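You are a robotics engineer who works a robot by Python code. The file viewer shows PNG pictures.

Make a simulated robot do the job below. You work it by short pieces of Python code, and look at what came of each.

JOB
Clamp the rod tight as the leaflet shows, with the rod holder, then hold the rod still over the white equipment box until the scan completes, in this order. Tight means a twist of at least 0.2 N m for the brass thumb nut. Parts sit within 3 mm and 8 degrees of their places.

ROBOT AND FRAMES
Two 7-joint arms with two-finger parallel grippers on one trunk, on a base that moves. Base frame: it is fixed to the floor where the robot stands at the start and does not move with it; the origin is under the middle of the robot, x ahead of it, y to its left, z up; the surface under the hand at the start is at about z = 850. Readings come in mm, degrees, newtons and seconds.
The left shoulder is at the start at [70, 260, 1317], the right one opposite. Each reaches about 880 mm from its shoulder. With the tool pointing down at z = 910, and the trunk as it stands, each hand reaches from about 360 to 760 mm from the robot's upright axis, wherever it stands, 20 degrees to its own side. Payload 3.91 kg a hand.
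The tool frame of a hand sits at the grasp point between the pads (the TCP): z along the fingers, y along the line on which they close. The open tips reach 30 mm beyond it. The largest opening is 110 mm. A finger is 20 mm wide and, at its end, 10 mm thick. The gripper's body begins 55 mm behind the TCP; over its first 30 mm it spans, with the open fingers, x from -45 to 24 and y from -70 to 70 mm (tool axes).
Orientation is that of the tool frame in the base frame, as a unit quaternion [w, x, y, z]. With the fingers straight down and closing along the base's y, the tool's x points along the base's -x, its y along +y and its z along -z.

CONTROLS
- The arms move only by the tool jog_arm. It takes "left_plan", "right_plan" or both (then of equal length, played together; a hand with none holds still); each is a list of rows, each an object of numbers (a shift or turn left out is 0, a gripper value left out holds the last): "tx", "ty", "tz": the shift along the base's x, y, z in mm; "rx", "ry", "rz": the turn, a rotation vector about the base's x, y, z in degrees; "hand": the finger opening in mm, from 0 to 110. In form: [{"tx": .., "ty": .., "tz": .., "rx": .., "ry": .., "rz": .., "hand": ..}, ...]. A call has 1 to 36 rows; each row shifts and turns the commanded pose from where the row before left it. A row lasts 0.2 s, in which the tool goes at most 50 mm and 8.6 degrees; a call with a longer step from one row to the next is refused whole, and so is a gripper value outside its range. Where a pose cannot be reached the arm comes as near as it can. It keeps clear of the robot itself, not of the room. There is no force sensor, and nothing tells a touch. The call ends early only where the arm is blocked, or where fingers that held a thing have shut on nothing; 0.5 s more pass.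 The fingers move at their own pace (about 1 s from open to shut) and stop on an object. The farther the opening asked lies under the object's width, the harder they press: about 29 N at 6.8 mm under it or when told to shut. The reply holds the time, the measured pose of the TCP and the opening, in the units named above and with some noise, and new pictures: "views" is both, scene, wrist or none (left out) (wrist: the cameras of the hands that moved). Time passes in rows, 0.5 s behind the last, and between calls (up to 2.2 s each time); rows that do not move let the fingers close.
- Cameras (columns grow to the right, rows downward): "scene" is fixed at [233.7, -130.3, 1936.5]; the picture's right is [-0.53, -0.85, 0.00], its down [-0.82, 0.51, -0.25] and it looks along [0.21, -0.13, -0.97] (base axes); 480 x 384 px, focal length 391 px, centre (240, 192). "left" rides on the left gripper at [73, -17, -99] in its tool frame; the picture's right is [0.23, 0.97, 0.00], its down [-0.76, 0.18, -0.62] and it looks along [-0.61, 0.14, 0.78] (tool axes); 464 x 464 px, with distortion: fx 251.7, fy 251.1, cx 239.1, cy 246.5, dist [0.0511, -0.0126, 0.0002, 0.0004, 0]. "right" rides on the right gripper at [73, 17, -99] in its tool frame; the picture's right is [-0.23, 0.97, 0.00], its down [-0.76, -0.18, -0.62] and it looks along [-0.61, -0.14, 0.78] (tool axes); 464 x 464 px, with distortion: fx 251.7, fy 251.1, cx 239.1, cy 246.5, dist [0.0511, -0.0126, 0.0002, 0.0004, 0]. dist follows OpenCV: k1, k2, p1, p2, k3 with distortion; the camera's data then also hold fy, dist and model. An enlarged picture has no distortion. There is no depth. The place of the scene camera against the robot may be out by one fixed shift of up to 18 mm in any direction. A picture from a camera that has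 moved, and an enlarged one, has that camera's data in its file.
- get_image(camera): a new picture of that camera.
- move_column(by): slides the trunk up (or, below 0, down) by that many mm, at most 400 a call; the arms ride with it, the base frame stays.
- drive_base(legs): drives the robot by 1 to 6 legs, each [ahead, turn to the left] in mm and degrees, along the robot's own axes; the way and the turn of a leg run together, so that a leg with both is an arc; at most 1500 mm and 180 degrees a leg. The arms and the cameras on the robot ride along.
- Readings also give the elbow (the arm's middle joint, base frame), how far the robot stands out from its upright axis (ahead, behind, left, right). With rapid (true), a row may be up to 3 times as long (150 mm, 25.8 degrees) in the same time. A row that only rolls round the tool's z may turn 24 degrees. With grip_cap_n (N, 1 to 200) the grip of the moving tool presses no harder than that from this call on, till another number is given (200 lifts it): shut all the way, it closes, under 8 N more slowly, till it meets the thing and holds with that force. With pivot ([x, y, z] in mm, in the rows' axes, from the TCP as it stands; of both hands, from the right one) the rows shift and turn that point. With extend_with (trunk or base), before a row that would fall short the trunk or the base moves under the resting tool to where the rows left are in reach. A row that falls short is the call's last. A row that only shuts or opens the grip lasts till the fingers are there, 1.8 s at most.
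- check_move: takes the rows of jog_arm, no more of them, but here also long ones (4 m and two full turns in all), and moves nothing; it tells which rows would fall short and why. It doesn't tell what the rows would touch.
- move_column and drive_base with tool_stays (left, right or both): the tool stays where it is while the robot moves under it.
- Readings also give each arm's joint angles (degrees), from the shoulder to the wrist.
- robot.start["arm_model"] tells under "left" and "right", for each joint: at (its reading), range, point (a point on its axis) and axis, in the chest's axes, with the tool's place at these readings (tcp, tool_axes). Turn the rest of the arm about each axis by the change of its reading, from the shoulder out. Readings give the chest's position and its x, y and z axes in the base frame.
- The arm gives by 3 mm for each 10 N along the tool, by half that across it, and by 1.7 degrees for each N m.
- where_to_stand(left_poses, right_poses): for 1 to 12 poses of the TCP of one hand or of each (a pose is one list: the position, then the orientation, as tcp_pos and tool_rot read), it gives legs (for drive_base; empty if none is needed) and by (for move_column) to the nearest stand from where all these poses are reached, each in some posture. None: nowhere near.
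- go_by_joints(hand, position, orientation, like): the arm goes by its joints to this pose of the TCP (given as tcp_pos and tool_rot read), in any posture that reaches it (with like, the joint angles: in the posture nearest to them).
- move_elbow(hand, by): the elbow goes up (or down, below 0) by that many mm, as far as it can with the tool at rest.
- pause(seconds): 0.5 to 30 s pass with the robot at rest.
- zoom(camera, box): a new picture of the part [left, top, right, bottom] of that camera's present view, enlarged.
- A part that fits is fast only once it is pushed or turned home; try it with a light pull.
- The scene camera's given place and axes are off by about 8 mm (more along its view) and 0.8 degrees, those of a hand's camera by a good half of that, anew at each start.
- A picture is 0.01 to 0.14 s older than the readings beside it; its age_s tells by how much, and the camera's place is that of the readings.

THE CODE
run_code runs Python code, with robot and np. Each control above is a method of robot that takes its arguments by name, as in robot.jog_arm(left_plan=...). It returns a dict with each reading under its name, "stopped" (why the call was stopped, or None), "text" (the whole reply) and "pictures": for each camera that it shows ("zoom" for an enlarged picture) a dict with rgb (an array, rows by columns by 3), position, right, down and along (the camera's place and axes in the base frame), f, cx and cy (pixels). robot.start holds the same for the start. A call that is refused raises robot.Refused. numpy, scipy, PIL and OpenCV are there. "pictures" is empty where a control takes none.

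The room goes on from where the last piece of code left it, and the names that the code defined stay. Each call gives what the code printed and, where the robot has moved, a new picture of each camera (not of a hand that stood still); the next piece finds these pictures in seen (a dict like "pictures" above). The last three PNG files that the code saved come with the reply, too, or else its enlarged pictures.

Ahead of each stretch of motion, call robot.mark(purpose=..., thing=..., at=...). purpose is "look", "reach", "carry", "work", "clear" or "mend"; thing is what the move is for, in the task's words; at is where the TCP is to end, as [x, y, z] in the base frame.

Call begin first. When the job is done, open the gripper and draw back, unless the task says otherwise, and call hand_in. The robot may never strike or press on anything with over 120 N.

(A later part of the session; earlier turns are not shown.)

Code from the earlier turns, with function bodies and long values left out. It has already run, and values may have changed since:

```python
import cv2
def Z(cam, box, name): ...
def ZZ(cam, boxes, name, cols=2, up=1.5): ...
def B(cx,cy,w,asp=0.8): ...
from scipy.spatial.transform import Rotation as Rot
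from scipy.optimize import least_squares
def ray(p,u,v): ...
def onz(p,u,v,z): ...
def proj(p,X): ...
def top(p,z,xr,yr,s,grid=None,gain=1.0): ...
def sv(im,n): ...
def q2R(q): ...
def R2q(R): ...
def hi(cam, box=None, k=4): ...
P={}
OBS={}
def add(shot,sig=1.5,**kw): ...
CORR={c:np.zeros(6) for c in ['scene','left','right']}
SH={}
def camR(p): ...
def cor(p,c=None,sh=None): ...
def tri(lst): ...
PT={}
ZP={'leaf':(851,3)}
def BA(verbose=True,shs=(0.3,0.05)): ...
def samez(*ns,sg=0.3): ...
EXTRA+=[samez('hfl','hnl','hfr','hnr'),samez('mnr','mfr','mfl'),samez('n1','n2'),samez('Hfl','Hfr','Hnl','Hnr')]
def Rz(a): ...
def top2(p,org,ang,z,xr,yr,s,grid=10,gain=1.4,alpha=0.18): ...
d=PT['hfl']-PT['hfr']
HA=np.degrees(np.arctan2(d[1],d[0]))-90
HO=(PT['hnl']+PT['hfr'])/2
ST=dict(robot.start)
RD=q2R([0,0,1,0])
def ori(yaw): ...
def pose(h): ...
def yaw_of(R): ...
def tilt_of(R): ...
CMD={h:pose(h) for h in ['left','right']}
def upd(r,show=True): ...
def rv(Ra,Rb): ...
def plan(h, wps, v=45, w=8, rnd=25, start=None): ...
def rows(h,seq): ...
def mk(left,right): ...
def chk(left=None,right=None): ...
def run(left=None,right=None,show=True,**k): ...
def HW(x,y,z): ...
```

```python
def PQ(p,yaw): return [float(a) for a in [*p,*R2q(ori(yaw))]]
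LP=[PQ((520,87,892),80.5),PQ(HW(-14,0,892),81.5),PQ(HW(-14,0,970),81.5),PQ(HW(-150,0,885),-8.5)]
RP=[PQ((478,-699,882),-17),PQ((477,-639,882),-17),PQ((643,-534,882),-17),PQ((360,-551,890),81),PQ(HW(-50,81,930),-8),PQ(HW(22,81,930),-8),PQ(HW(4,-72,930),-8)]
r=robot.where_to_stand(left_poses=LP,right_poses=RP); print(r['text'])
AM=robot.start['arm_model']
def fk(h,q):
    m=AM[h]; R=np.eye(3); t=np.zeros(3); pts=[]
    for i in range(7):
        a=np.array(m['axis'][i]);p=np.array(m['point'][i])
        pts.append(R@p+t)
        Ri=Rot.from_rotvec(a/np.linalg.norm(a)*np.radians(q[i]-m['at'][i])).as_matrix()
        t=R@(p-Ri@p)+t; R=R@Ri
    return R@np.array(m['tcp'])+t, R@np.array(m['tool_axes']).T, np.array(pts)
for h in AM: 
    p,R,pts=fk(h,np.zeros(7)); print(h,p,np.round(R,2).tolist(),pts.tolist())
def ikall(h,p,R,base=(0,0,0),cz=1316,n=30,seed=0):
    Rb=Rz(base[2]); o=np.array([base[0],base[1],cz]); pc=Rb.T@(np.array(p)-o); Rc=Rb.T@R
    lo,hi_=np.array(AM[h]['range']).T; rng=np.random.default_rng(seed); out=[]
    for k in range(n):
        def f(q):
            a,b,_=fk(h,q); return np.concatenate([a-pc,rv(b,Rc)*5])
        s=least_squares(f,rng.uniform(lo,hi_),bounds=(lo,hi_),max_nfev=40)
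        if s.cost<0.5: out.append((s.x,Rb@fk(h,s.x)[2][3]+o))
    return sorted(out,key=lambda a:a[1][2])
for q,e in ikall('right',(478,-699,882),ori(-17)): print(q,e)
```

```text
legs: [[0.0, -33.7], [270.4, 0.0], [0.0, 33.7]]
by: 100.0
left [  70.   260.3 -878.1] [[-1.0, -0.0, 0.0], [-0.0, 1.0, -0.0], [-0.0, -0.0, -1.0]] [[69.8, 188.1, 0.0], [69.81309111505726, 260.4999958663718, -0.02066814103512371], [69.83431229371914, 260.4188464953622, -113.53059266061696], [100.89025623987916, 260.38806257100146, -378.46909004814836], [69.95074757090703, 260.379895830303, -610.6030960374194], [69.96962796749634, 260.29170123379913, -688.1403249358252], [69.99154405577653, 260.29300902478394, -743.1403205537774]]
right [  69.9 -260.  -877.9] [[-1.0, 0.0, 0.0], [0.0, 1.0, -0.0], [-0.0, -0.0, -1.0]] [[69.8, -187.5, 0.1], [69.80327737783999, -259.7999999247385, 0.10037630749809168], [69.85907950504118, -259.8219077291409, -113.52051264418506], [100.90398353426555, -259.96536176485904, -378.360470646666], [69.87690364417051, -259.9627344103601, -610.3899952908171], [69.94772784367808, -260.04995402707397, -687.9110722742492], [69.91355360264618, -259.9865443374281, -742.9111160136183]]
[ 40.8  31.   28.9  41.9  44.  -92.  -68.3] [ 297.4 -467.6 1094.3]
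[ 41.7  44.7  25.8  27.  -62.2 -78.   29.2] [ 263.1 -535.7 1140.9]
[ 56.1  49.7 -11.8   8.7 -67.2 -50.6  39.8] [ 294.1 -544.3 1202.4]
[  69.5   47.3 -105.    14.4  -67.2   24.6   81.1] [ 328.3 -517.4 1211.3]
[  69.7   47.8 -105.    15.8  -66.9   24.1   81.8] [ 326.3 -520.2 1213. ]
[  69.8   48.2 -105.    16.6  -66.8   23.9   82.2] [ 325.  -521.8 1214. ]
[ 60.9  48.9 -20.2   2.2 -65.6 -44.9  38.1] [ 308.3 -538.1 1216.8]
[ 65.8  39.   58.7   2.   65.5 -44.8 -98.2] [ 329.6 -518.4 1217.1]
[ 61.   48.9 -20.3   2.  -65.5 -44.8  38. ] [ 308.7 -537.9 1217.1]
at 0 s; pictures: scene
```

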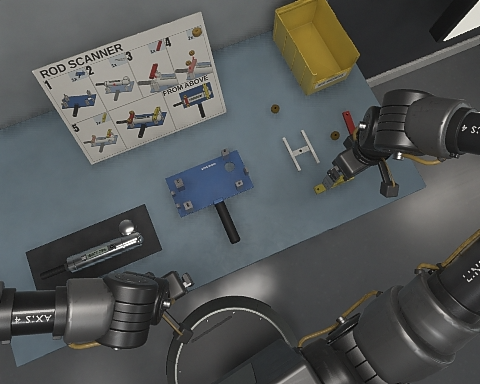

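```python
def rod_(a,t):
    K=np.array([[0,-a[2],a[1]],[a[2],0,-a[0]],[-a[1],a[0],0]]); return np.eye(3)+np.sin(t)*K+(1-np.cos(t))*K@K
MM={h:(np.array(AM[h]['axis'])/np.linalg.norm(AM[h]['axis'],axis=1)[:,None],np.array(AM[h]['point']),np.array(AM[h]['at']),np.array(AM[h]['tcp']),np.array(AM[h]['tool_axes']).T) for h in AM}
def fk(h,q):
    A,Pp,at,tcp,ta=MM[h]; R=np.eye(3); t=np.zeros(3); pts=[]
    for i in range(7):
        p=Pp[i]; pts.append(R@p+t); Ri=rod_(A[i],np.radians(q[i]-at[i])); t=R@(p-Ri@p)+t; R=R@Ri
    return R@tcp+t,R@ta,np.array(pts)
def emu(h,wps,base,dz=0):
    Rb=Rz(base[2]); o=np.array([base[0],base[1],dz])
    seq=[(Rb.T@(np.array(p,float)-o),Rb.T@R,None) for p,R in wps]
    return robot.check_move(**{h+'_plan':rows(h,seq)})['text']
def arc(a,t):
    th=np.radians(t); return (a*np.sin(th)/th,a*(1-np.cos(th))/th,t)
def Ry(a): return Rot.from_euler('y',a,degrees=True).as_matrix()
def Rx(a): return Rot.from_euler('x',a,degrees=True).as_matrix()
def tiltori(yaw,t,flip=False): return Rz(yaw)@Ry(-t)@(ori(180) if flip else RD)
LW=[((520,87,965),ori(80.5)),((520,87,892),ori(80.5)),((520,87,975),ori(80.5)),(HW(-14,0,975),ori(81.5)),(HW(-14,0,892),ori(81.5)),(HW(-14,0,985),ori(81.5)),(HW(-200,0,950),tiltori(HA,40)),(HW(-165,0,880),tiltori(HA,40))]
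RW=[((478,-699,960),ori(-17)),((478,-699,882),ori(-17)),((478,-699,990),ori(-17)),(HW(-14,81,990),ori(-8.5)),(HW(-14,81,930),ori(-8.5)),((643,-534,990),ori(-17)),((643,-534,882),ori(-17))]
for a,t,dz in [(80,-10,0),(100,-15,0),(120,-20,0),(120,-20,-80),(120,-20,80)]:
    b=arc(a,t); print(np.round(b),dz); print('  ',emu('left',LW,b,dz)); print('  ',emu('right',RW,b,dz))
b=arc(120,-20)
for p,R in [RW[1],RW[4],RW[6],((360,-551,890),ori(81)),(HW(-100,0,875),tiltori(HA,65))]:
    print(p)
    for q,e in ikall('right',p,R,b,n=25)[::2]: print('   ',q,e)
```

```text
[ 80.  -7. -10.] 0
   left hand would fall short: row 4, 5, 6, 7, 8 (row 4: joint 2, 5 at its end (1 is at the shoulder); short by 19.0 mm and 0.0 degrees; the last pose is in reach with the trunk moved by -50.0 mm; with extend_with the robot looks for a place from which the rows are in reach)
   right hand would fall short: row 1, 2, 3, 4, 5, 6, 7 (row 1: joint 1 at its end (1 is at the shoulder); short by 10.0 mm and 0.0 degrees; another posture of the arm reaches the last pose; with extend_with the robot looks for a place from which the rows are in reach)
[ 99. -13. -15.] 0
   left hand would fall short: row 7, 8 (row 7: joint 2, 5 at its end (1 is at the shoulder); short by 145.0 mm and 75.0 degrees; another posture of the arm reaches the last pose; with extend_with the robot looks for a place from which the rows are in reach)
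   right hand would fall short: row 1, 2, 3, 4, 5, 6, 7 (row 1: joint 1, 2 at its end (1 is at the shoulder); short by 18.0 mm and 0.0 degrees; another posture of the arm reaches the last pose; with extend_with the robot looks for a place from which the rows are in reach)
[118. -21. -20.] 0
   left hand would fall short: row 7, 8 (row 7: joint 2, 5 at its end (1 is at the shoulder); short by 120.0 mm and 61.0 degrees; another posture of the arm reaches the last pose; with extend_with the robot looks for a place from which the rows are in reach)
   right hand would fall short: row 1, 2, 3, 4, 5, 6, 7 (row 1: joint 1, 2 at its end (1 is at the shoulder); short by 26.0 mm and 0.0 degrees; another posture of the arm reaches the last pose; with extend_with the robot looks for a place from which the rows are in reach)
[118. -21. -20.] -80
   left hand would fall short: row 7, 8 (row 7: the arm would meet the robot's body; short by 132.0 mm and 67.0 degrees; the last pose is in reach with the trunk moved by 100.0 mm; with extend_with the robot looks for a place from which the rows are in reach)
   right hand would fall short: row 2, 4, 5, 6, 7 (row 2: joint 1, 2 at its end (1 is at the shoulder); short by 31.0 mm and 0.0 degrees; another posture of the arm reaches the last pose; with extend_with the robot looks for a place from which the rows are in reach)
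[118. -21. -20.] 80
   left hand would fall short: row 7, 8 (row 7: joint 2, 5 at its end (1 is at the shoulder); short by 119.0 mm and 60.0 degrees; another posture of the arm reaches the last pose; with extend_with the robot looks for a place from which the rows are in reach)
   right hand would fall short: row 1, 2, 3, 4, 5, 6, 7 (row 1: joint 1, 2 at its end (1 is at the shoulder); short by 92.0 mm and 1.0 degrees; another posture of the arm reaches the last pose; with extend_with the robot looks for a place from which the rows are in reach)
(478, -699, 882)
    [ 45.9  26.9  22.   38.2 -83.  -88.6  45.8] [ 275.1 -547.9 1105.5]
    [  65.4    8.8   67.    36.2   84.   -35.2 -131.1] [ 385.3 -486.5 1173.2]
    [  83.4   10.2  123.7   54.3   59.2   12.7 -163. ] [ 404.3 -499.9 1256.8]
[ 545.2 -164.2  930. ]
    [ 76.7  -1.5 -95.6  86.8 -84.  -13.  166.7] [ 452.9 -375.8 1226.3]
    [  79.9   -2.  -100.7   87.9  -79.3   -9.7  168.4] [ 457.2 -374.7 1244.4]
    [ 104.4  -16.2 -141.6   95.1  -33.7    9.6 -171.9] [ 468.3 -292.7 1381.6]
(643, -534, 882)
    [ 45.    2.8   2.5  50.8   2.2 -95.9  -8.9] [ 359.4 -406.3 1071. ]
    [  76.6    2.   123.5   15.5   65.9   26.7 -120.3] [ 422.2 -449.6 1211.9]
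    [ 71.1  -1.6  40.2   2.5  64.6 -46.9 -73.9] [ 435.1 -422.8 1215.6]
    [  81.    -2.4  131.3   31.7   57.    28.5 -134.3] [ 440.5 -422.9 1236.4]
(360, -551, 890)
    [ 70.4 -16.   96.9 106.4  83.5 -21.5  78.8] [ 448.4 -337.8 1187.9]
    [ 92.9  -5.3 133.2 109.9  48.  -10.6  69.6] [ 455.3 -406.6 1314.4]
[ 448.2 -231.6  875. ]
    [ -8.5  16.  -61.4 116.2  54.4 -30.   -7.3] [  30.  -348.3  946.6]
    [-24.1   1.3 -34.  117.4  26.4 -26.1 -15.2] [ -25.6 -235.9  959.7]
at 0 s; pictures: scene
```

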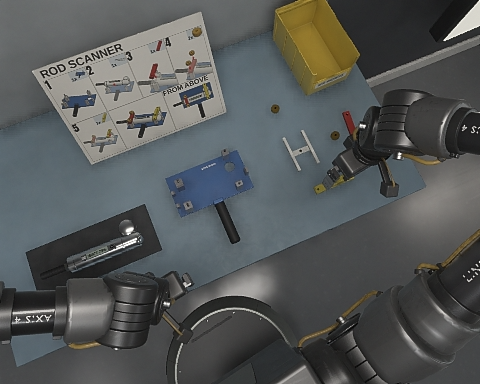

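```python
def shot(name,cam,box=None,k=4,gain=1.4,save=True):
    if box is None: box={'left':[0,0,464,336],'right':[0,0,464,336],'scene':[0,40,380,340]}[cam]
    P[name]=hi(cam,box,k)
    if cam!='scene':
        P[name]['tcp']=pose(cam); P[name]['w']=ST[cam+'_gripper_width']
    if save: sv(np.clip(P[name]['rgb']*gain,0,255).astype(np.uint8),name+'.png')
    return P[name]
P['l0']['tcp']=pose('left');P['r0']['tcp']=pose('right')
robot.mark(purpose='reach',thing='rod',at=[520,87,892])
r=run(left=plan('left',[((520,87,985),ori(80.5),70)]))
print(r['text'])
p=shot('l1','left'); T,R=p['tcp']; print(R.T@(p['position']-T))
```

```text
t 3.0 stopped None chest [0.7, -1.2, 1315.0] base [4.1, 0.2, 0.3]
  left [519.8  86.7 986.4] yaw 80.5 tilt [-0.07, 0.09] w 69.9 err [-0.2 -0.3  1.4] [-0.07, 0.09, 0.01] q [98.0, 8.0, -118.0, 93.0, -63.0, 7.0, -105.0]
  right [ 337.1 -490.2 1140.2] yaw 0.0 tilt [0.0, 0.0] w 109.9 err [ 0.1 -0.4 -0.2] [0.0, 0.0, 0.0] q [-13.0, 135.0, -12.0, 130.0, -41.0, 17.0, 138.0]
time: 3.0
left_tcp_pos: [519.8, 86.7, 986.4]
left_tool_rot: [-0.001, -0.646, 0.763, 0.0]
left_gripper_width: 69.9
left_joint angles: [98.2, 8.1, -118.2, 92.8, -62.6, 6.9, -105.2]
left_elbow: [446.9, 285.5, 1354.2]
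right_tcp_pos: [337.1, -490.2, 1140.2]
right_tool_rot: [0.0, 0.0, 1.0, 0.0]
right_gripper_width: 109.9
right_joint angles: [-13.0, 134.6, -12.2, 129.7, -41.2, 17.0, 137.8]
right_elbow: [158.7, -534.7, 1562.2]
left joints allow a turn about the tool's z of: [80.0, -280.0]
trunk travel left (down, up): [-827.0, 113.0]
robot x, y, heading: [4.1, 0.2, 0.3]
stands out: [579.0, 284.0, 356.0, 615.0]
chest position: [0.7, -1.2, 1315.0]
chest axes: [[1.0, 0.0, 0.0], [0.0, 1.0, 0.0004], [0.0, -0.0004, 1.0]]
[ 75.7 -18.  -99.1]
at 3 s; pictures: scene, left, l1.png
```

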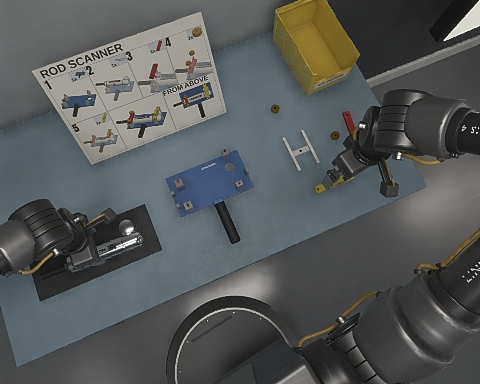

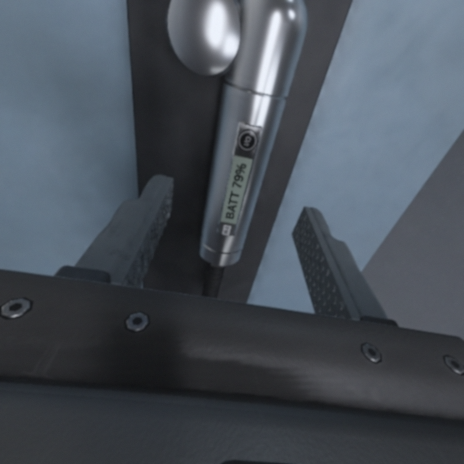

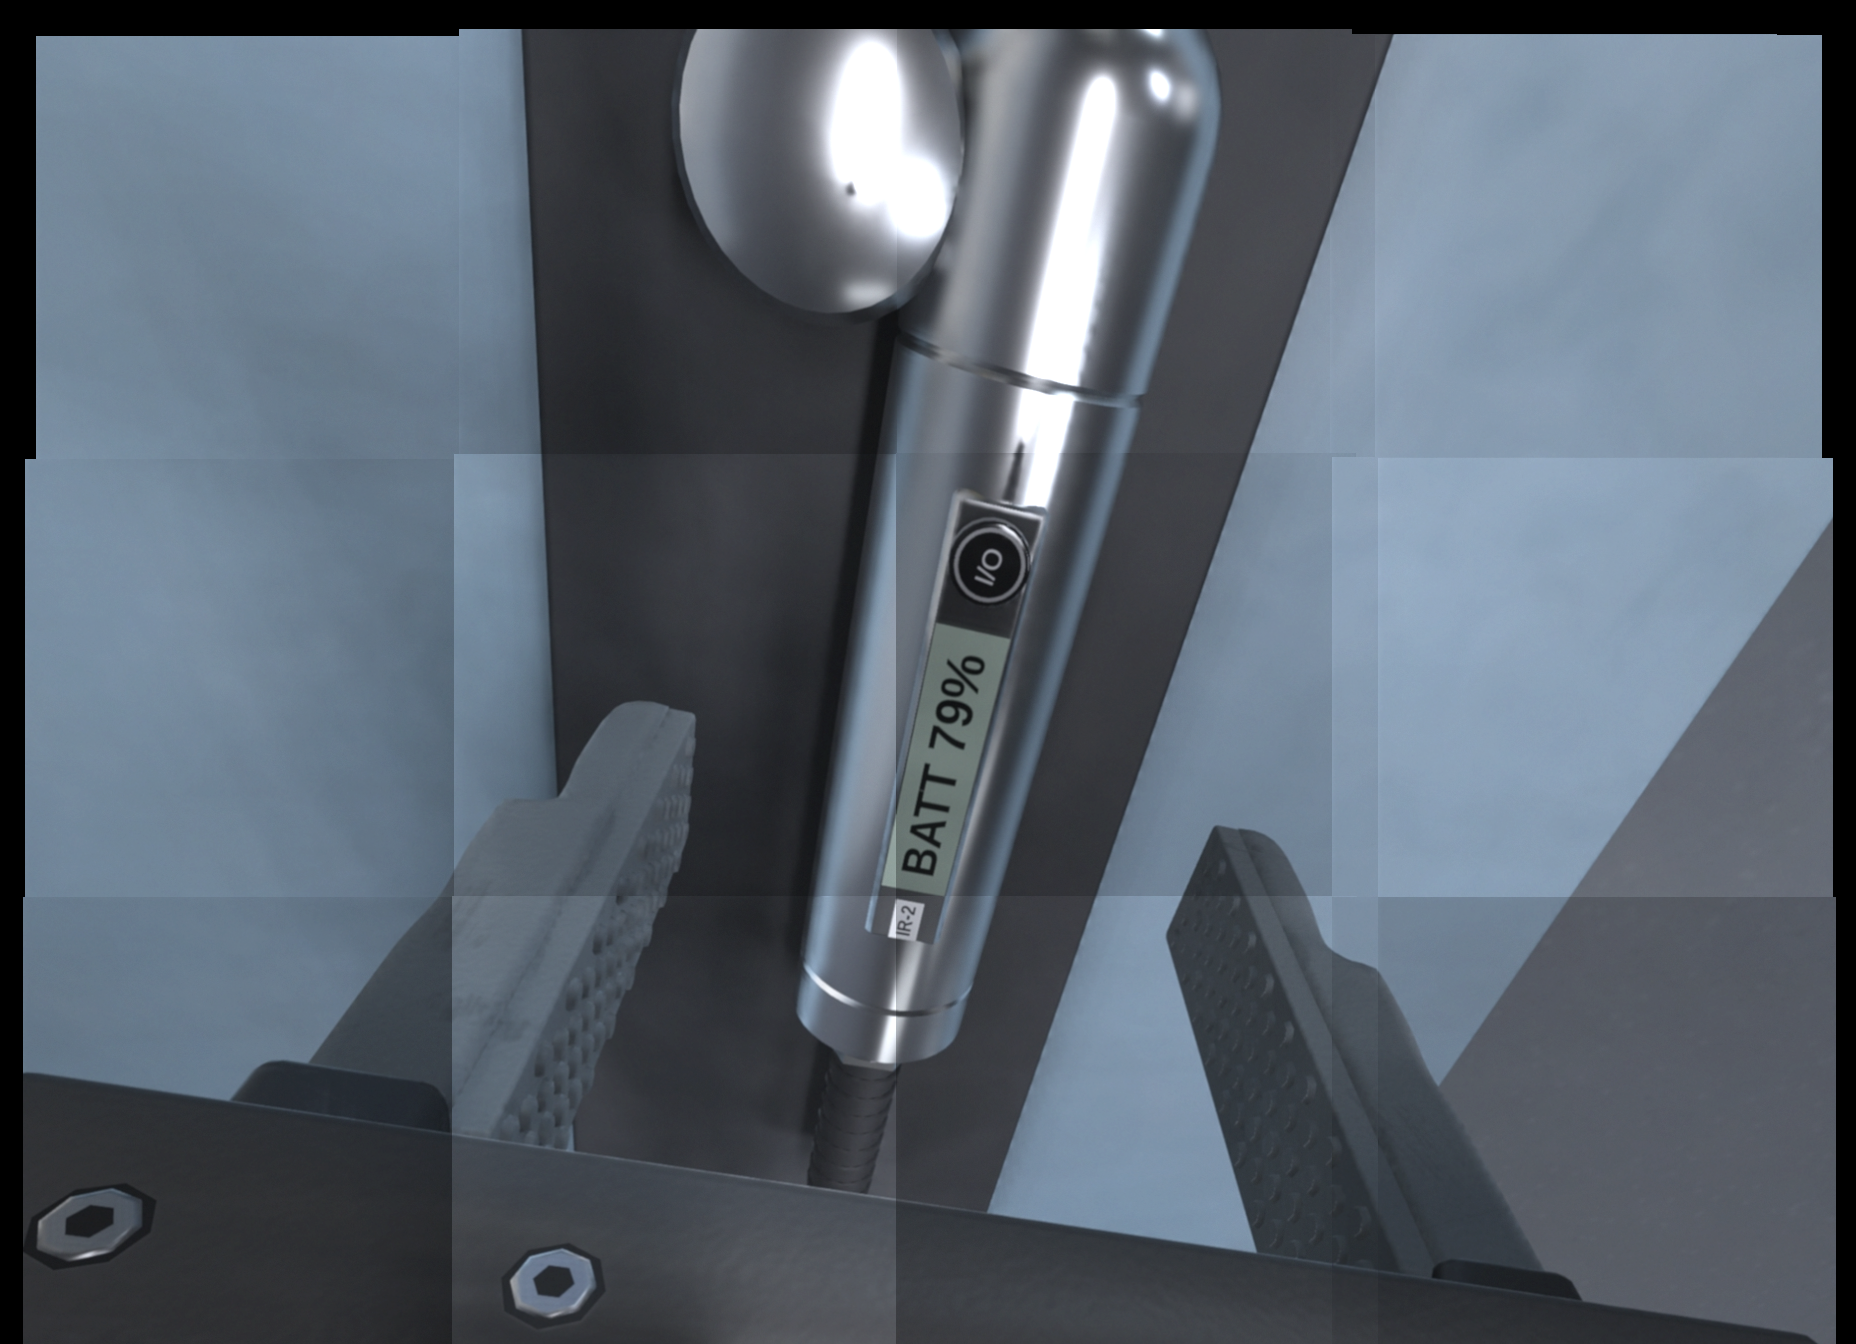

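```python
r=robot.get_image(camera='left'); print(r['text']); print(r['pictures']['left']['position'],seen['left']['position'],P['l1']['position'],P['l1']['sd'],seen['scene']['position'])
r=robot.check_move(left_plan=[{'tz':0}]); print(r.keys())
for p in [r['pictures'].get('left'),seen['left'],P['l1'],P['l0']]:
    if p: print(np.round(np.degrees(Rot.from_matrix(camR(p)).as_rotvec()),2).tolist())
print(np.round(P['l1']['tcp'][1].T@camR(P['l1']),4).tolist());print(np.round(P['l0']['tcp'][1].T@camR(P['l0']),4).tolist())
def crops(items,name,half=40,up=4,cols=5,gain=1.5):
    ims=[]
    for (s,lab,u,v) in items:
        M=np.array([[up,0,half*up-u*up],[0,up,half*up-v*up]],float)
        im=cv2.warpAffine(P[s]['rgb'],M,(2*half*up,2*half*up),flags=cv2.INTER_CUBIC)
        im=np.clip(im*(230/max(np.percentile(im,99),1)),0,255).astype(np.uint8); c=half*up
        for a,b in [(-14,-4),(4,14)]:
            cv2.line(im,(c+a,c),(c+b,c),(255,0,0),1);cv2.line(im,(c,c+a),(c,c+b),(255,0,0),1)
        cv2.putText(im,'%s %s %.0f,%.0f'%(s,lab,u,v),(2,12),0,0.45,(255,255,0),1); ims.append(im)
    while len(ims)%cols: ims.append(ims[0]*0)
    sv(np.vstack([np.hstack(ims[i:i+cols]) for i in range(0,len(ims),cols)]),name)
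add('l1',io=(989,566),ir=(907,920),d1=(937,622),d2=(1010,639),d3=(945,896),d4=(881,885))
add('s0',d1=(433,831),d2=(443,855),d3=(340,896),d4=(330,872))
add('l0',d1=(1054,776),d2=(1068,755),d3=(1191,790),d4=(1171,811))
crops([(s,n,*OBS[(s,n)][:2]) for s in ['s0','l0','l1'] for n in ['d1','d2','d3','d4','io','ir']],'a.png',half=20,up=6,cols=6)
```

```text
taken
[ 525.2    9.2 1085.6] [ 525.2    9.2 1085.6] [ 525.2    9.2 1085.6] [0. 0. 0.] [ 233.7 -130.3 1936.5]
dict_keys(['stopped', 'text', 'every row is in reach', 'pictures'])
[5.42, -168.62, -59.06]
[5.42, -168.62, -59.06]
[93.68, 118.16, 41.29]
[[0.2282, -0.76, -0.6086], [0.9736, 0.1787, 0.1419], [0.001, -0.6249, 0.7807]]
[[0.2281, -0.7617, -0.6065], [0.9736, 0.1785, 0.142], [0.0001, -0.6229, 0.7823]]
at 3 s; pictures: scene, a.png
```

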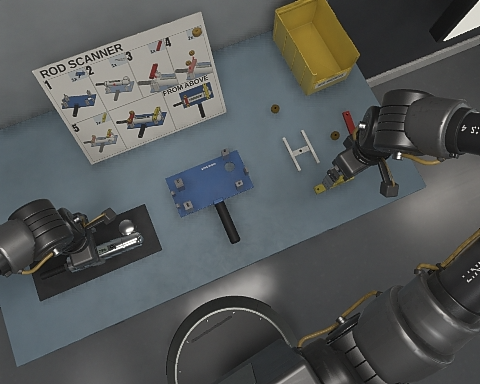

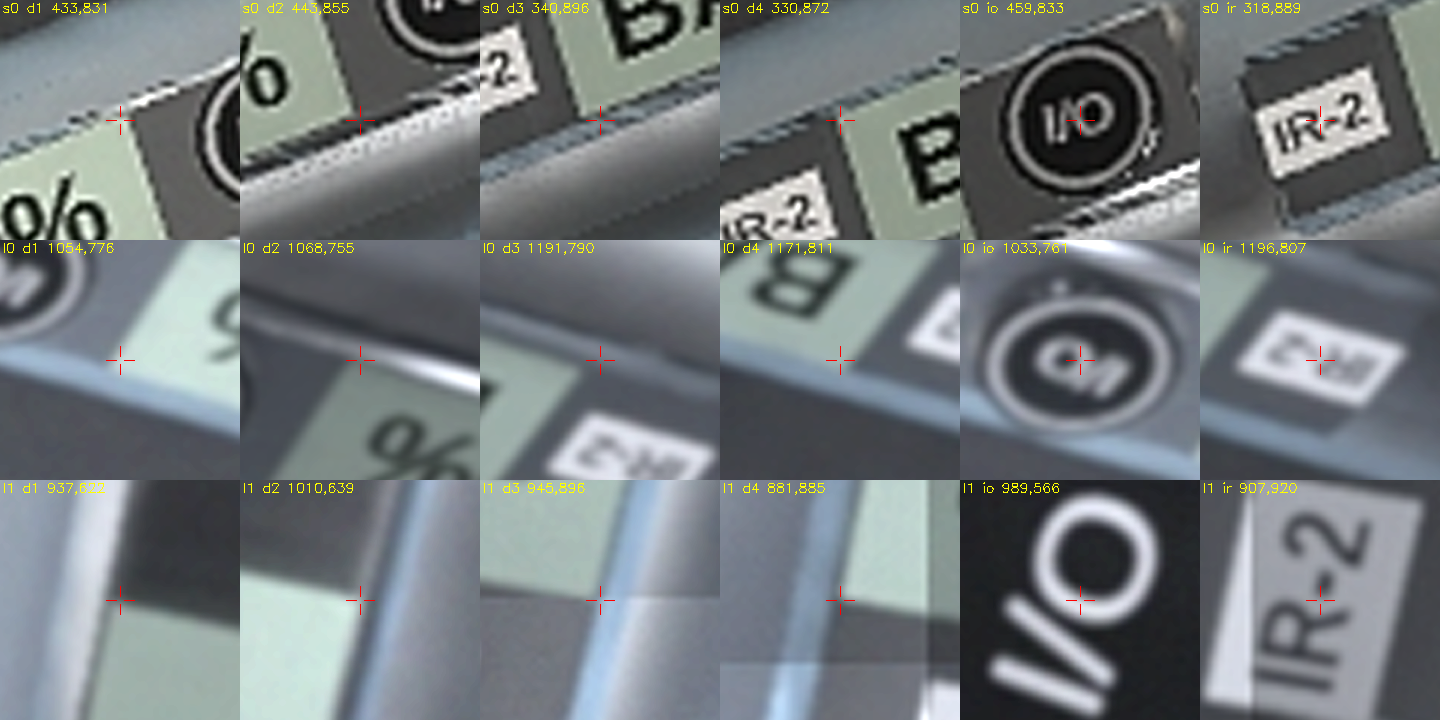

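```python
p=shot('r1','right',[60,70,464,330],save=False); q=P['r0']
print(p['position'],q['position'],np.round(rv(camR(q),camR(p)),3).tolist())
def track(a,b,u,v,h=14,sr=25,guess=None):
    A=cv2.cvtColor(P[a]['rgb'],cv2.COLOR_RGB2GRAY);Bm=cv2.cvtColor(P[b]['rgb'],cv2.COLOR_RGB2GRAY)
    gu,gv=(u,v) if guess is None else guess
    t=cv2.getRectSubPix(A,(2*h+1,2*h+1),(float(u),float(v))); w=cv2.getRectSubPix(Bm,(2*(h+sr)+1,2*(h+sr)+1),(float(gu),float(gv)))
    m=cv2.matchTemplate(w,t,cv2.TM_CCOEFF_NORMED); j,i=np.unravel_index(m.argmax(),m.shape)
    def sub(a,b,c): return 0.5*(a-c)/(a-2*b+c)
    di=sub(*m[j,i-1:i+2]) if 0<i<2*sr else 0; dj=sub(*m[j-1:j+2,i]) if 0<j<2*sr else 0
    return gu+i+di-sr,gv+j+dj-sr,m.max()
for (s,n),o in list(OBS.items()):
    if s=='r0':
        u,v,c=track('r0','r1',o[0],o[1]); print(n,np.round([u-o[0],v-o[1],c],2).tolist(),proj(cor(P['r1']),PT[n])-proj(cor(P['r0']),PT[n]))
def fkw(h,st=None):
    st=st or ST; p,R,_=fk(h,st[h+'_joint angles']); A=np.array(st['chest axes']).T
    return A@p+np.array(st['chest position']),A@R
for h in AM: print(fkw(h)[0],pose(h)[0],fkw(h,robot.start)[0],robot.start[h+'_tcp_pos'])
```

```text
[ 263.7 -473.3 1241. ] [ 263.7 -472.9 1241.3] [0.016, -0.004, -0.001]
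hfr [0.31, -0.19, 1.0] [0.8 0.2]
H [0.09, -0.22, 1.0] [0.6 0.2]
n1 [0.09, -0.03, 1.0] [0.6 0.3]
n2 [0.01, -0.21, 0.99] [0.5 0.2]
rf [-0.04, -0.14, 0.99] [0.3 0.3]
yl [0.15, -0.46, 0.99] [ 0.8 -0. ]
leaf [0.25, 0.0, 1.0] [0.6 0.2]
Hfl [0.17, -0.15, 1.0] [0.7 0.2]
Hfr [0.1, -0.19, 1.0] [0.6 0.2]
Hnl [0.23, -0.26, 1.0] [0.7 0.1]
Hnr [0.06, -0.24, 1.0] [0.6 0.1]
[519.9  85.5 985.5] [519.8  86.7 986.4] [ 316.5  -15.3 1102. ] [317.2, -14.6, 1101.8]
[ 338.3 -491.  1140.7] [ 337.1 -490.2 1140.2] [ 337.  -490.  1141.2] [337.0, -489.8, 1140.4]
at 3 s; pictures: 125_zoom.png, 126_zoom.png, 127_zoom.png
```

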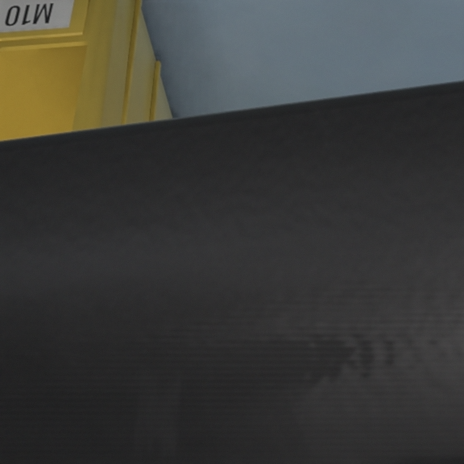

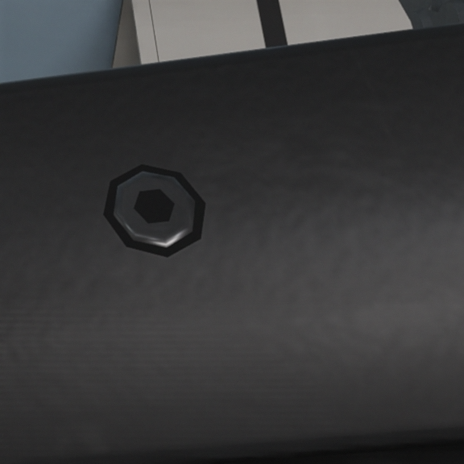

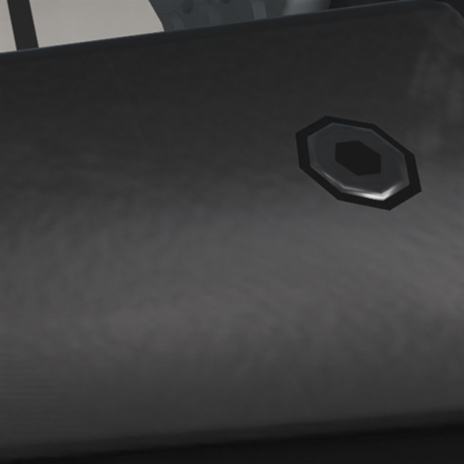

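```python
add('s0',1.0,d1=(434.5,831),d2=(441.7,854),d3=(337.5,895.5),d4=(329.3,872))
add('l0',1.0,d1=(1053.5,776),d2=(1066,755.3),d3=(1188,792),d4=(1175,812.7))
add('l1',1.0,d1=(936.3,622.3),d2=(1010,639),d3=(944.5,896),d4=(881,885.3))
EXTRA+=[samez('d1','d2','d3','d4',sg=0.5)]
BA(shs=(1.0,0.1))
RC=np.mean([PT[n] for n in ['d1','d2','d3','d4']],0); print(RC)
sv(np.vstack([top2(cor(s),(520,85),-9.5,RC[2]-23,(-40,70),(-120,140),5) for s in ['s0','l1']]),'a.png')
q=cor('l1')
for z in (956.4,959,962):
    c=[onz(q,*uv,z) for uv in [(695,714),(1215,826),(1166,936),(686,842)]]; print(c, np.linalg.norm(c[0]-c[1]),np.mean(c,0))
```

```text
l0 rms 0.7 [] [-0.05, 0.01, -0.08, 0.01, -0.0, 0.03]
l1 rms 0.3 [] [-0.02, 0.17, 0.14, -0.01, -0.01, -0.0]
r0 rms 0.4 [] [-0.07, -0.07, 0.15, 0.02, -0.01, -0.02]
s0 rms 0.6 [] [0.07, -0.03, 0.03, 0.02, 0.01, -0.01]
scene [10.86, -5.0, 6.26, 0.74, 0.51, -0.36] [7.04, 8.18, 5.17, 0.45, 0.36, 0.25]
left [-0.66, 1.65, 0.94, 0.02, -0.09, 0.42] [1.72, 2.21, 2.34, 0.26, 0.23, 0.25]
right [-0.67, -0.62, 2.55, 0.22, -0.06, -0.2] [2.73, 2.6, 2.74, 0.3, 0.29, 0.28]
H [ 491.7 -526.1  854.9] [3.4 3.5 4.1]
Hfl [ 550.7 -504.3  861.7] [3.4 3.4 3.2]
Hfr [ 541.9 -564.1  861.7] [3.5 3.7 3.2]
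Hnl [ 442.3 -488.2  861.7] [2.9 3.2 3.2]
Hnr [ 433.3 -547.8  861.7] [3.1 3.5 3.2]
d1 [525.   72.9 904.7] [1.6 1.4 2.9]
d2 [511.7  74.9 905.1] [1.6 1.4 2.9]
d3 [520.7 130.6 905.2] [1.6 1.5 2.9]
d4 [534.3 129.  905. ] [1.7 1.5 2.9]
hfl [ 624.9 -147.1  857.7] [2.6 2.1 2.9]
hfr [ 592.  -367.5  857.6] [3.1 2.9 2.9]
hnl [ 502.3 -129.4  857.6] [2.  1.8 2.9]
io [516.5  62.1 906.6] [1.6 1.4 3. ]
ir [528.6 137.2 905.6] [1.7 1.6 3. ]
leaf [ 713.6 -406.   852. ] [3.8 3.2 2.6]
mfl [638.8 277.5 857.6] [2.6 2.6 3.3]
mfr [588.8 -61.3 857.6] [2.3 1.8 3.3]
mnr [450.9 -40.8 857.6] [1.7 1.6 3.3]
n1 [ 642.8 -535.2  865.4] [4.  3.7 3.5]
n2 [ 477.  -639.2  865.4] [3.5 4.1 3.5]
rf [ 513.5 -709.9  860. ] [4.4 5.1 5.2]
sn [ 507.  -161.8  926.6] [2.  2.1 3.1]
yl [ 367.8 -501.5  859.5] [2.9 3.3 5.1]
[522.9 101.9 905. ]
[array([557.3,  69.4, 956.4]), array([483.2,  82.5, 956.4]), array([486.7, 102.5, 956.4]), array([560.7,  89.5, 956.4])] 75.18528469417642 [522.   86.  956.4]
[array([556.6,  68.3, 959. ]), array([484.1,  81.1, 959. ]), array([487.5, 100.7, 959. ]), array([560. ,  87.9, 959. ])] 73.67564867106007 [522.   84.5 959. ]
[array([555.9,  66.9, 962. ]), array([485.1,  79.5, 962. ]), array([488.4,  98.6, 962. ]), array([559.2,  86.1, 962. ])] 71.93376095207954 [522.1  82.8 962. ]
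at 3 s; pictures: a.png
```

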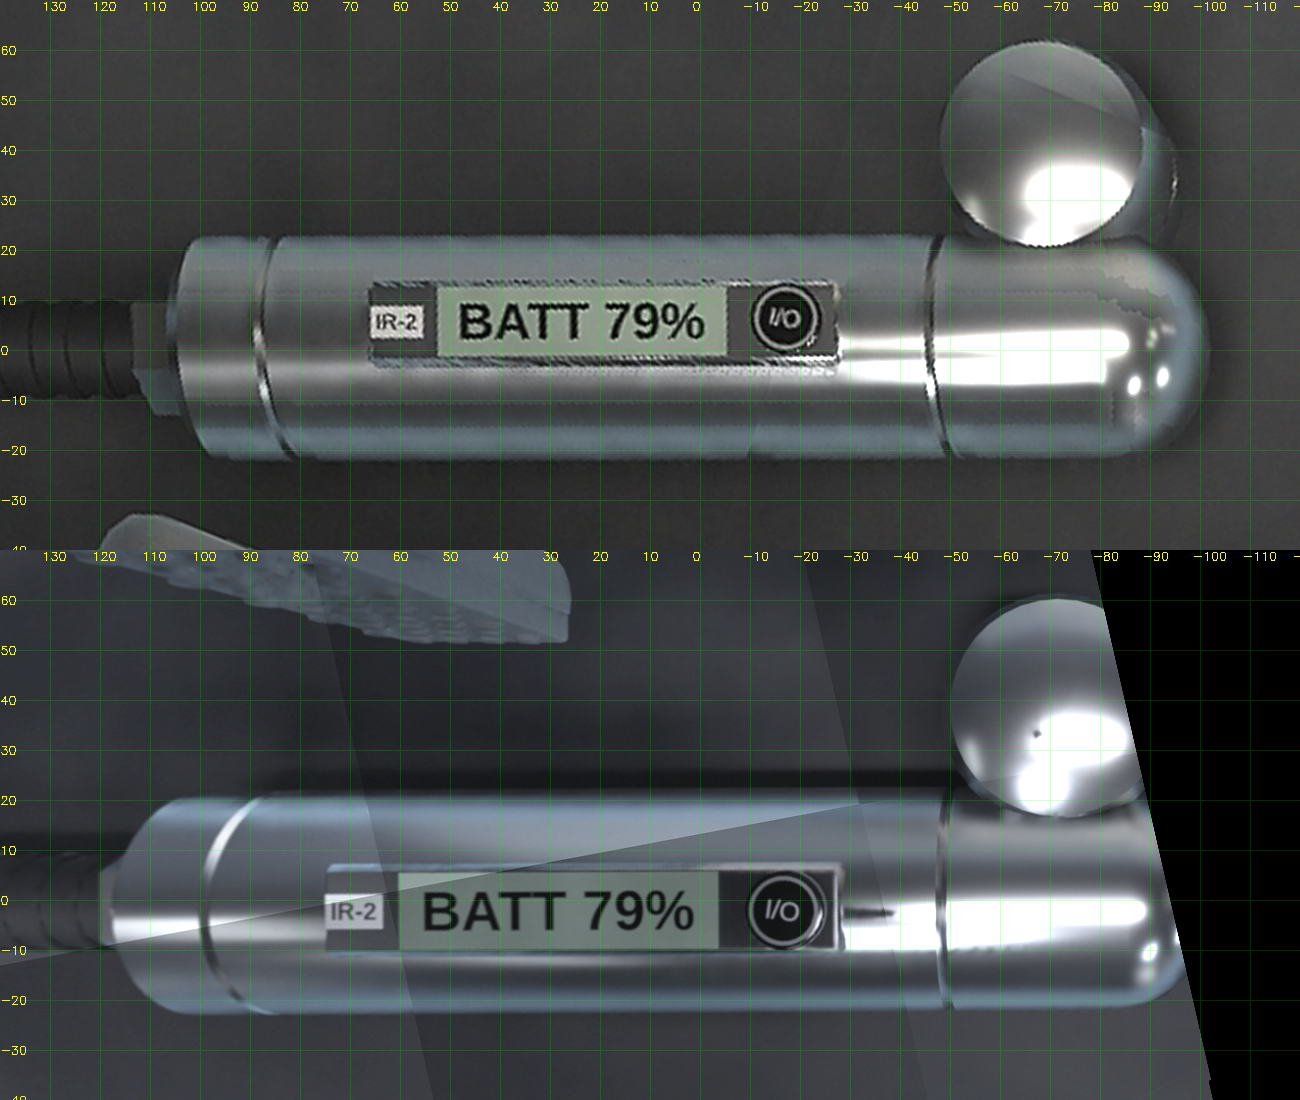

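```python
robot.mark(purpose='reach',thing='rod',at=[519,86,892])
s=plan('left',[((519,86,892),ori(80.7))],v=35); s+=[(s[-1][0],s[-1][1],0)]
r=run(left=s)
p=shot('l2','left'); T,R=p['tcp']; print(R.T@(p['position']-T))
```

```text
t 5.9 stopped None chest [1.2, -0.8, 1314.9] base [4.1, 0.2, 0.3]
  left [516.5  85.5 892.6] yaw 80.8 tilt [0.1, 0.24] w 44.1 err [-2.5 -0.5  0.6] [0.1, 0.24, 0.06] q [88.0, 6.0, -123.0, 84.0, -57.0, 1.0, -110.0]
  right [ 337.5 -489.9 1140.3] yaw 0.0 tilt [0.0, 0.0] w 109.9 err [ 0.5 -0.1 -0.1] [0.0, 0.0, 0.0] q [-13.0, 135.0, -12.0, 130.0, -41.0, 17.0, 138.0]
[  74.8  -18.9 -100. ]
at 6 s; pictures: scene, left, l2.png
```

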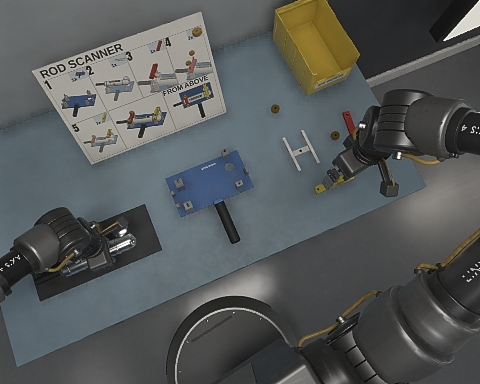

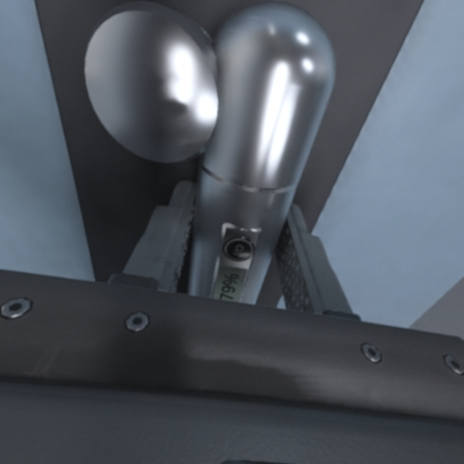

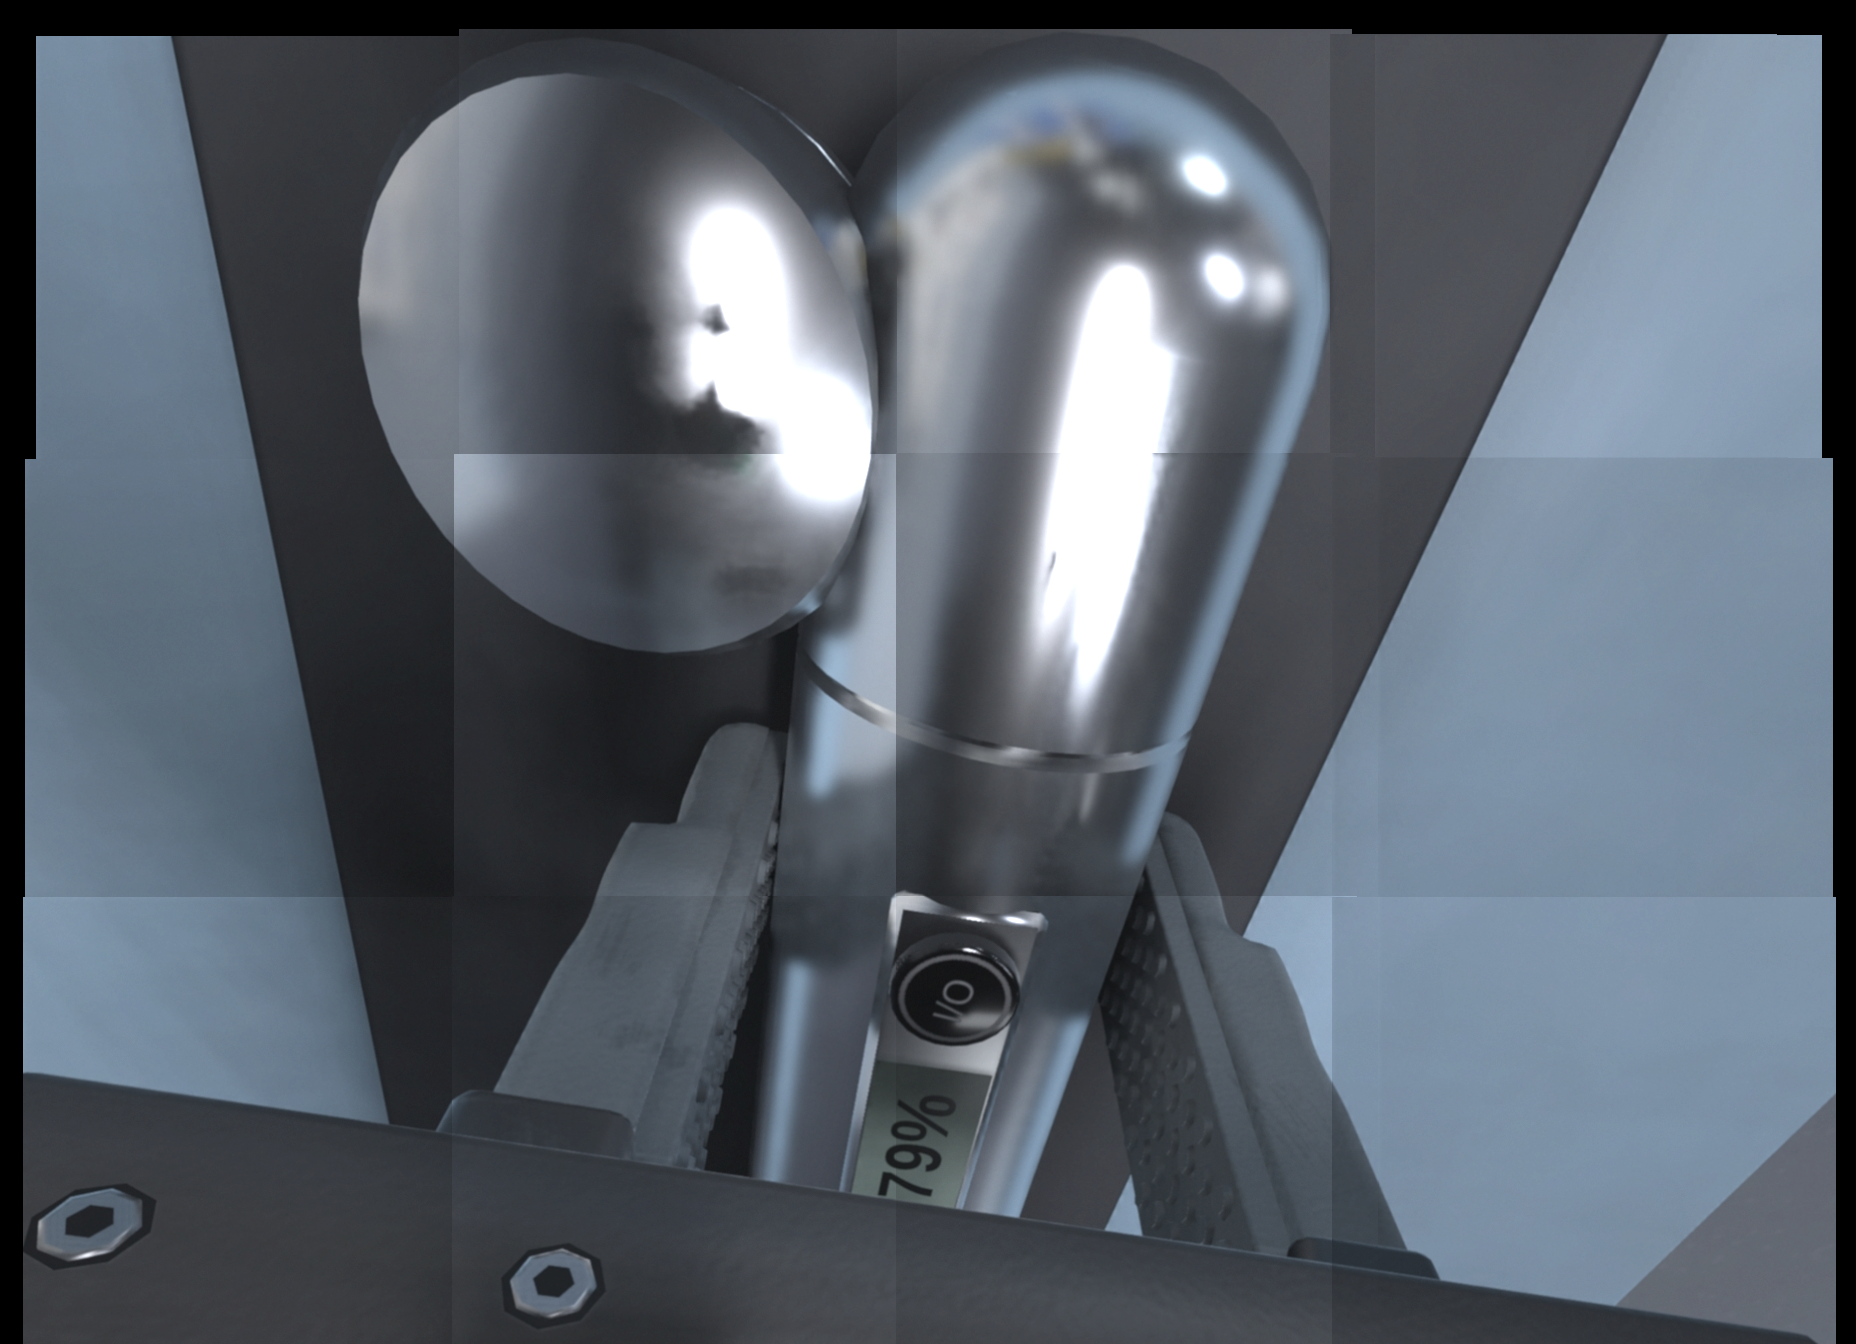

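```python
shot('s1','scene',[20,80,380,300],5,save=False)
print([np.round(np.array(track('s0','s1',u,v,h=18,sr=8))-[u,v,0],2).tolist() for u,v in [(590,800),(711,847),(625,620)]])
add('l2',1.5,io=(955,999),d1=(875,1060),d2=(992,1077))
BA(shs=(1.0,0.1))
robot.mark(purpose='carry',thing='rod',at=[533,-246,892])
r=run(left=plan('left',[((519,86,985),)],v=35))
r=upd(robot.drive_base(legs=[[100,-16]])); print(r['text'])
for h in CMD: CMD[h]=pose(h)
print({k:v for k,v in r['pictures']['scene'].items() if k!='rgb'})
```

```text
[[-5.86, 8.0, 0.58], [0.02, -0.01, 1.0], [-0.02, 0.01, 1.0]]
l0 rms 0.8 [] [0.05, 0.31, -0.25, 0.0, 0.01, 0.03]
l1 rms 0.6 [] [-1.46, 2.74, 0.92, -0.07, -0.04, -0.01]
l2 rms 0.8 [] [1.77, -10.04, -0.52, 0.03, 0.02, 0.01]
r0 rms 0.4 [] [0.09, -0.02, 0.13, 0.02, 0.01, -0.01]
s0 rms 0.6 [] [0.06, -0.01, 0.03, 0.02, 0.01, -0.01]
scene [9.39, -1.22, 6.59, 0.9, 0.47, -0.43] [6.95, 8.29, 5.15, 0.45, 0.36, 0.25]
left [1.78, -0.33, 1.38, -0.36, -0.17, 0.3] [1.79, 2.24, 2.34, 0.28, 0.24, 0.24]
right [0.79, -0.15, 2.09, 0.21, 0.07, -0.18] [2.75, 2.58, 2.74, 0.3, 0.29, 0.28]
H [ 492.5 -523.5  855.6] [3.4 3.6 4.1]
Hfl [ 551.6 -501.6  862.4] [3.3 3.5 3.3]
Hfr [ 542.8 -561.4  862.4] [3.5 3.8 3.3]
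Hnl [ 443.1 -485.6  862.3] [2.9 3.3 3.3]
Hnr [ 434.1 -545.2  862.3] [3.  3.6 3.3]
d1 [524.2  74.8 906.5] [1.8 1.6 3. ]
d2 [511.3  76.8 906.6] [1.8 1.6 2.9]
d3 [520.1 132.4 906.8] [1.8 1.7 3. ]
d4 [533.5 130.8 906.6] [1.8 1.7 3. ]
hfl [ 624.9 -144.6  859.6] [2.7 2.3 3. ]
hfr [ 592.1 -364.8  859.5] [3.1 3.  3. ]
hnl [ 502.2 -126.9  859.5] [2.1 2.  3. ]
io [516.1  64.  908.8] [1.8 1.6 3. ]
ir [527.9 138.9 907.2] [1.8 1.8 3.1]
leaf [ 714.2 -403.1  853.1] [3.9 3.3 2.7]
mfl [637.7 278.9 860.1] [2.7 2.7 3.3]
mfr [588.3 -59.  860.1] [2.4 2.  3.3]
mnr [450.4 -38.6 860.1] [1.8 1.8 3.3]
n1 [ 643.7 -532.4  866. ] [4.  3.8 3.6]
n2 [ 477.9 -636.5  866. ] [3.5 4.2 3.6]
rf [ 514.8 -707.5  860. ] [4.3 5.2 5.3]
sn [ 506.9 -159.3  927.9] [2.1 2.2 3.1]
yl [ 368.7 -499.   859.7] [2.8 3.3 5.2]
t 8.0 stopped None chest [0.4, 0.7, 1315.3] base [4.1, 0.2, 0.3]
  left [519.1  86.7 985.5] yaw 80.8 tilt [0.19, 0.31] w 42.9 err [0.1 0.7 0.5] [0.19, 0.31, 0.06] q [98.0, 8.0, -117.0, 93.0, -64.0, 7.0, -105.0]
  right [ 338.  -490.7 1142.1] yaw 0.0 tilt [0.0, 0.0] w 109.9 err [ 1.  -0.9  1.7] [0.0, 0.0, 0.0] q [-13.0, 135.0, -12.0, 130.0, -41.0, 17.0, 138.0]
t 10.1 stopped None chest [98.7, -13.2, 1315.8] base [96.8, -13.7, -15.7]
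  left [621.8 -72.4 984.9] yaw 64.8 tilt [0.25, 0.03] w 42.9 err [ 102.8 -158.4   -0.1] [0.25, 0.06, -15.86] q [98.0, 8.0, -117.0, 93.0, -64.0, 6.0, -105.0]
  right [ 288.7 -577.5 1141. ] yaw -16.0 tilt [0.0, 0.0] w 109.9 err [-48.3 -87.7   0.6] [0.0, 0.0, -15.98] q [-13.0, 135.0, -12.0, 130.0, -41.0, 17.0, 138.0]
time: 10.1
left_tcp_pos: [621.8, -72.4, 984.9]
left_tool_rot: [0.001, -0.536, 0.844, 0.002]
left_gripper_width: 42.9
left_joint angles: [97.7, 8.2, -117.4, 92.7, -63.6, 6.5, -105.2]
left_elbow: [609.7, 138.4, 1354.7]
right_tcp_pos: [288.7, -577.5, 1141.0]
right_tool_rot: [0.0, 0.139, 0.99, 0.0]
right_gripper_width: 109.9
right_joint angles: [-12.9, 134.6, -12.2, 129.8, -41.3, 17.0, 137.9]
right_elbow: [106.8, -570.4, 1563.2]
trunk travel left (down, up): [-826.0, 114.0]
robot x, y, heading: [96.8, -13.7, -15.7]
stands out: [578.0, 284.0, 358.0, 614.0]
chest position: [98.7, -13.2, 1315.8]
chest axes: [[0.9617, -0.274, 0.0001], [0.274, 0.9617, -0.0005], [0.0001, 0.0005, 1.0]]
{'position': array([ 233.7, -130.3, 1936.5]), 'right': array([-0.5, -0.8,  0. ]), 'down': array([-0.8,  0.5, -0.3]), 'along': array([ 0.2, -0.1, -1. ]), 'f': 391.2, 'cx': 240.0, 'cy': 192.0, 'age_s': 0.106}
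at 10 s; pictures: scene, right, left, 158_zoom.png, 159_zoom.png, 160_zoom.png
```

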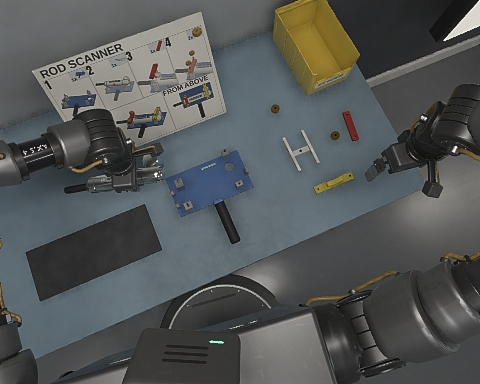

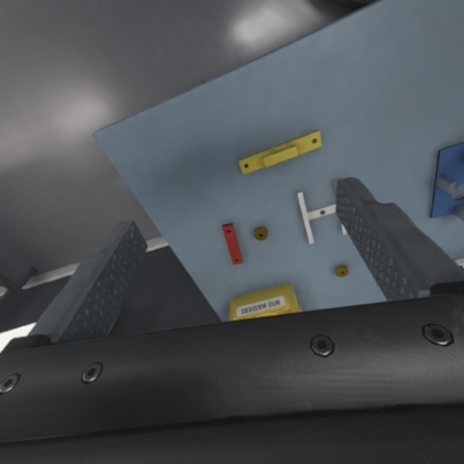

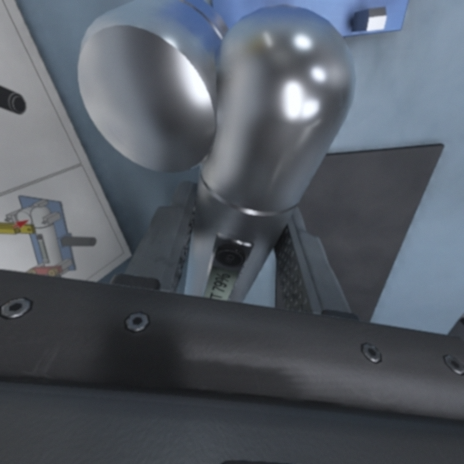

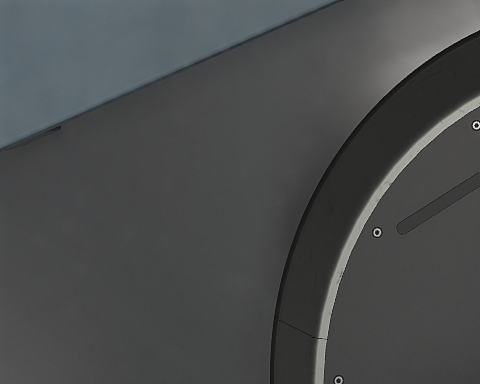

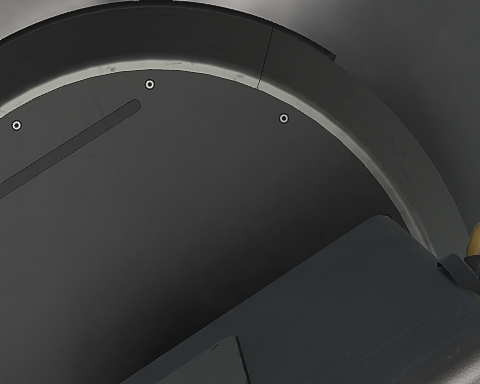

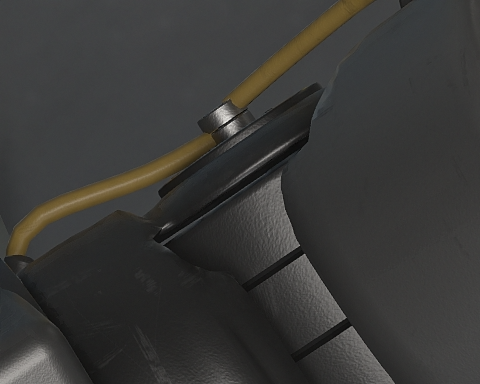

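```python
shot('l3','left'); shot('r2','right'); shot('s2','scene',[20,80,380,300],5,save=False)
sv(np.clip(np.vstack([P['s0']['rgb'][620:1050,0:800],P['s1']['rgb'][620:1050,0:800],P['s2']['rgb'][250:680,100:900]])*1.4,0,255).astype(np.uint8),'a.png')
```

```text
at 10 s; pictures: l3.png, r2.png, a.png
```

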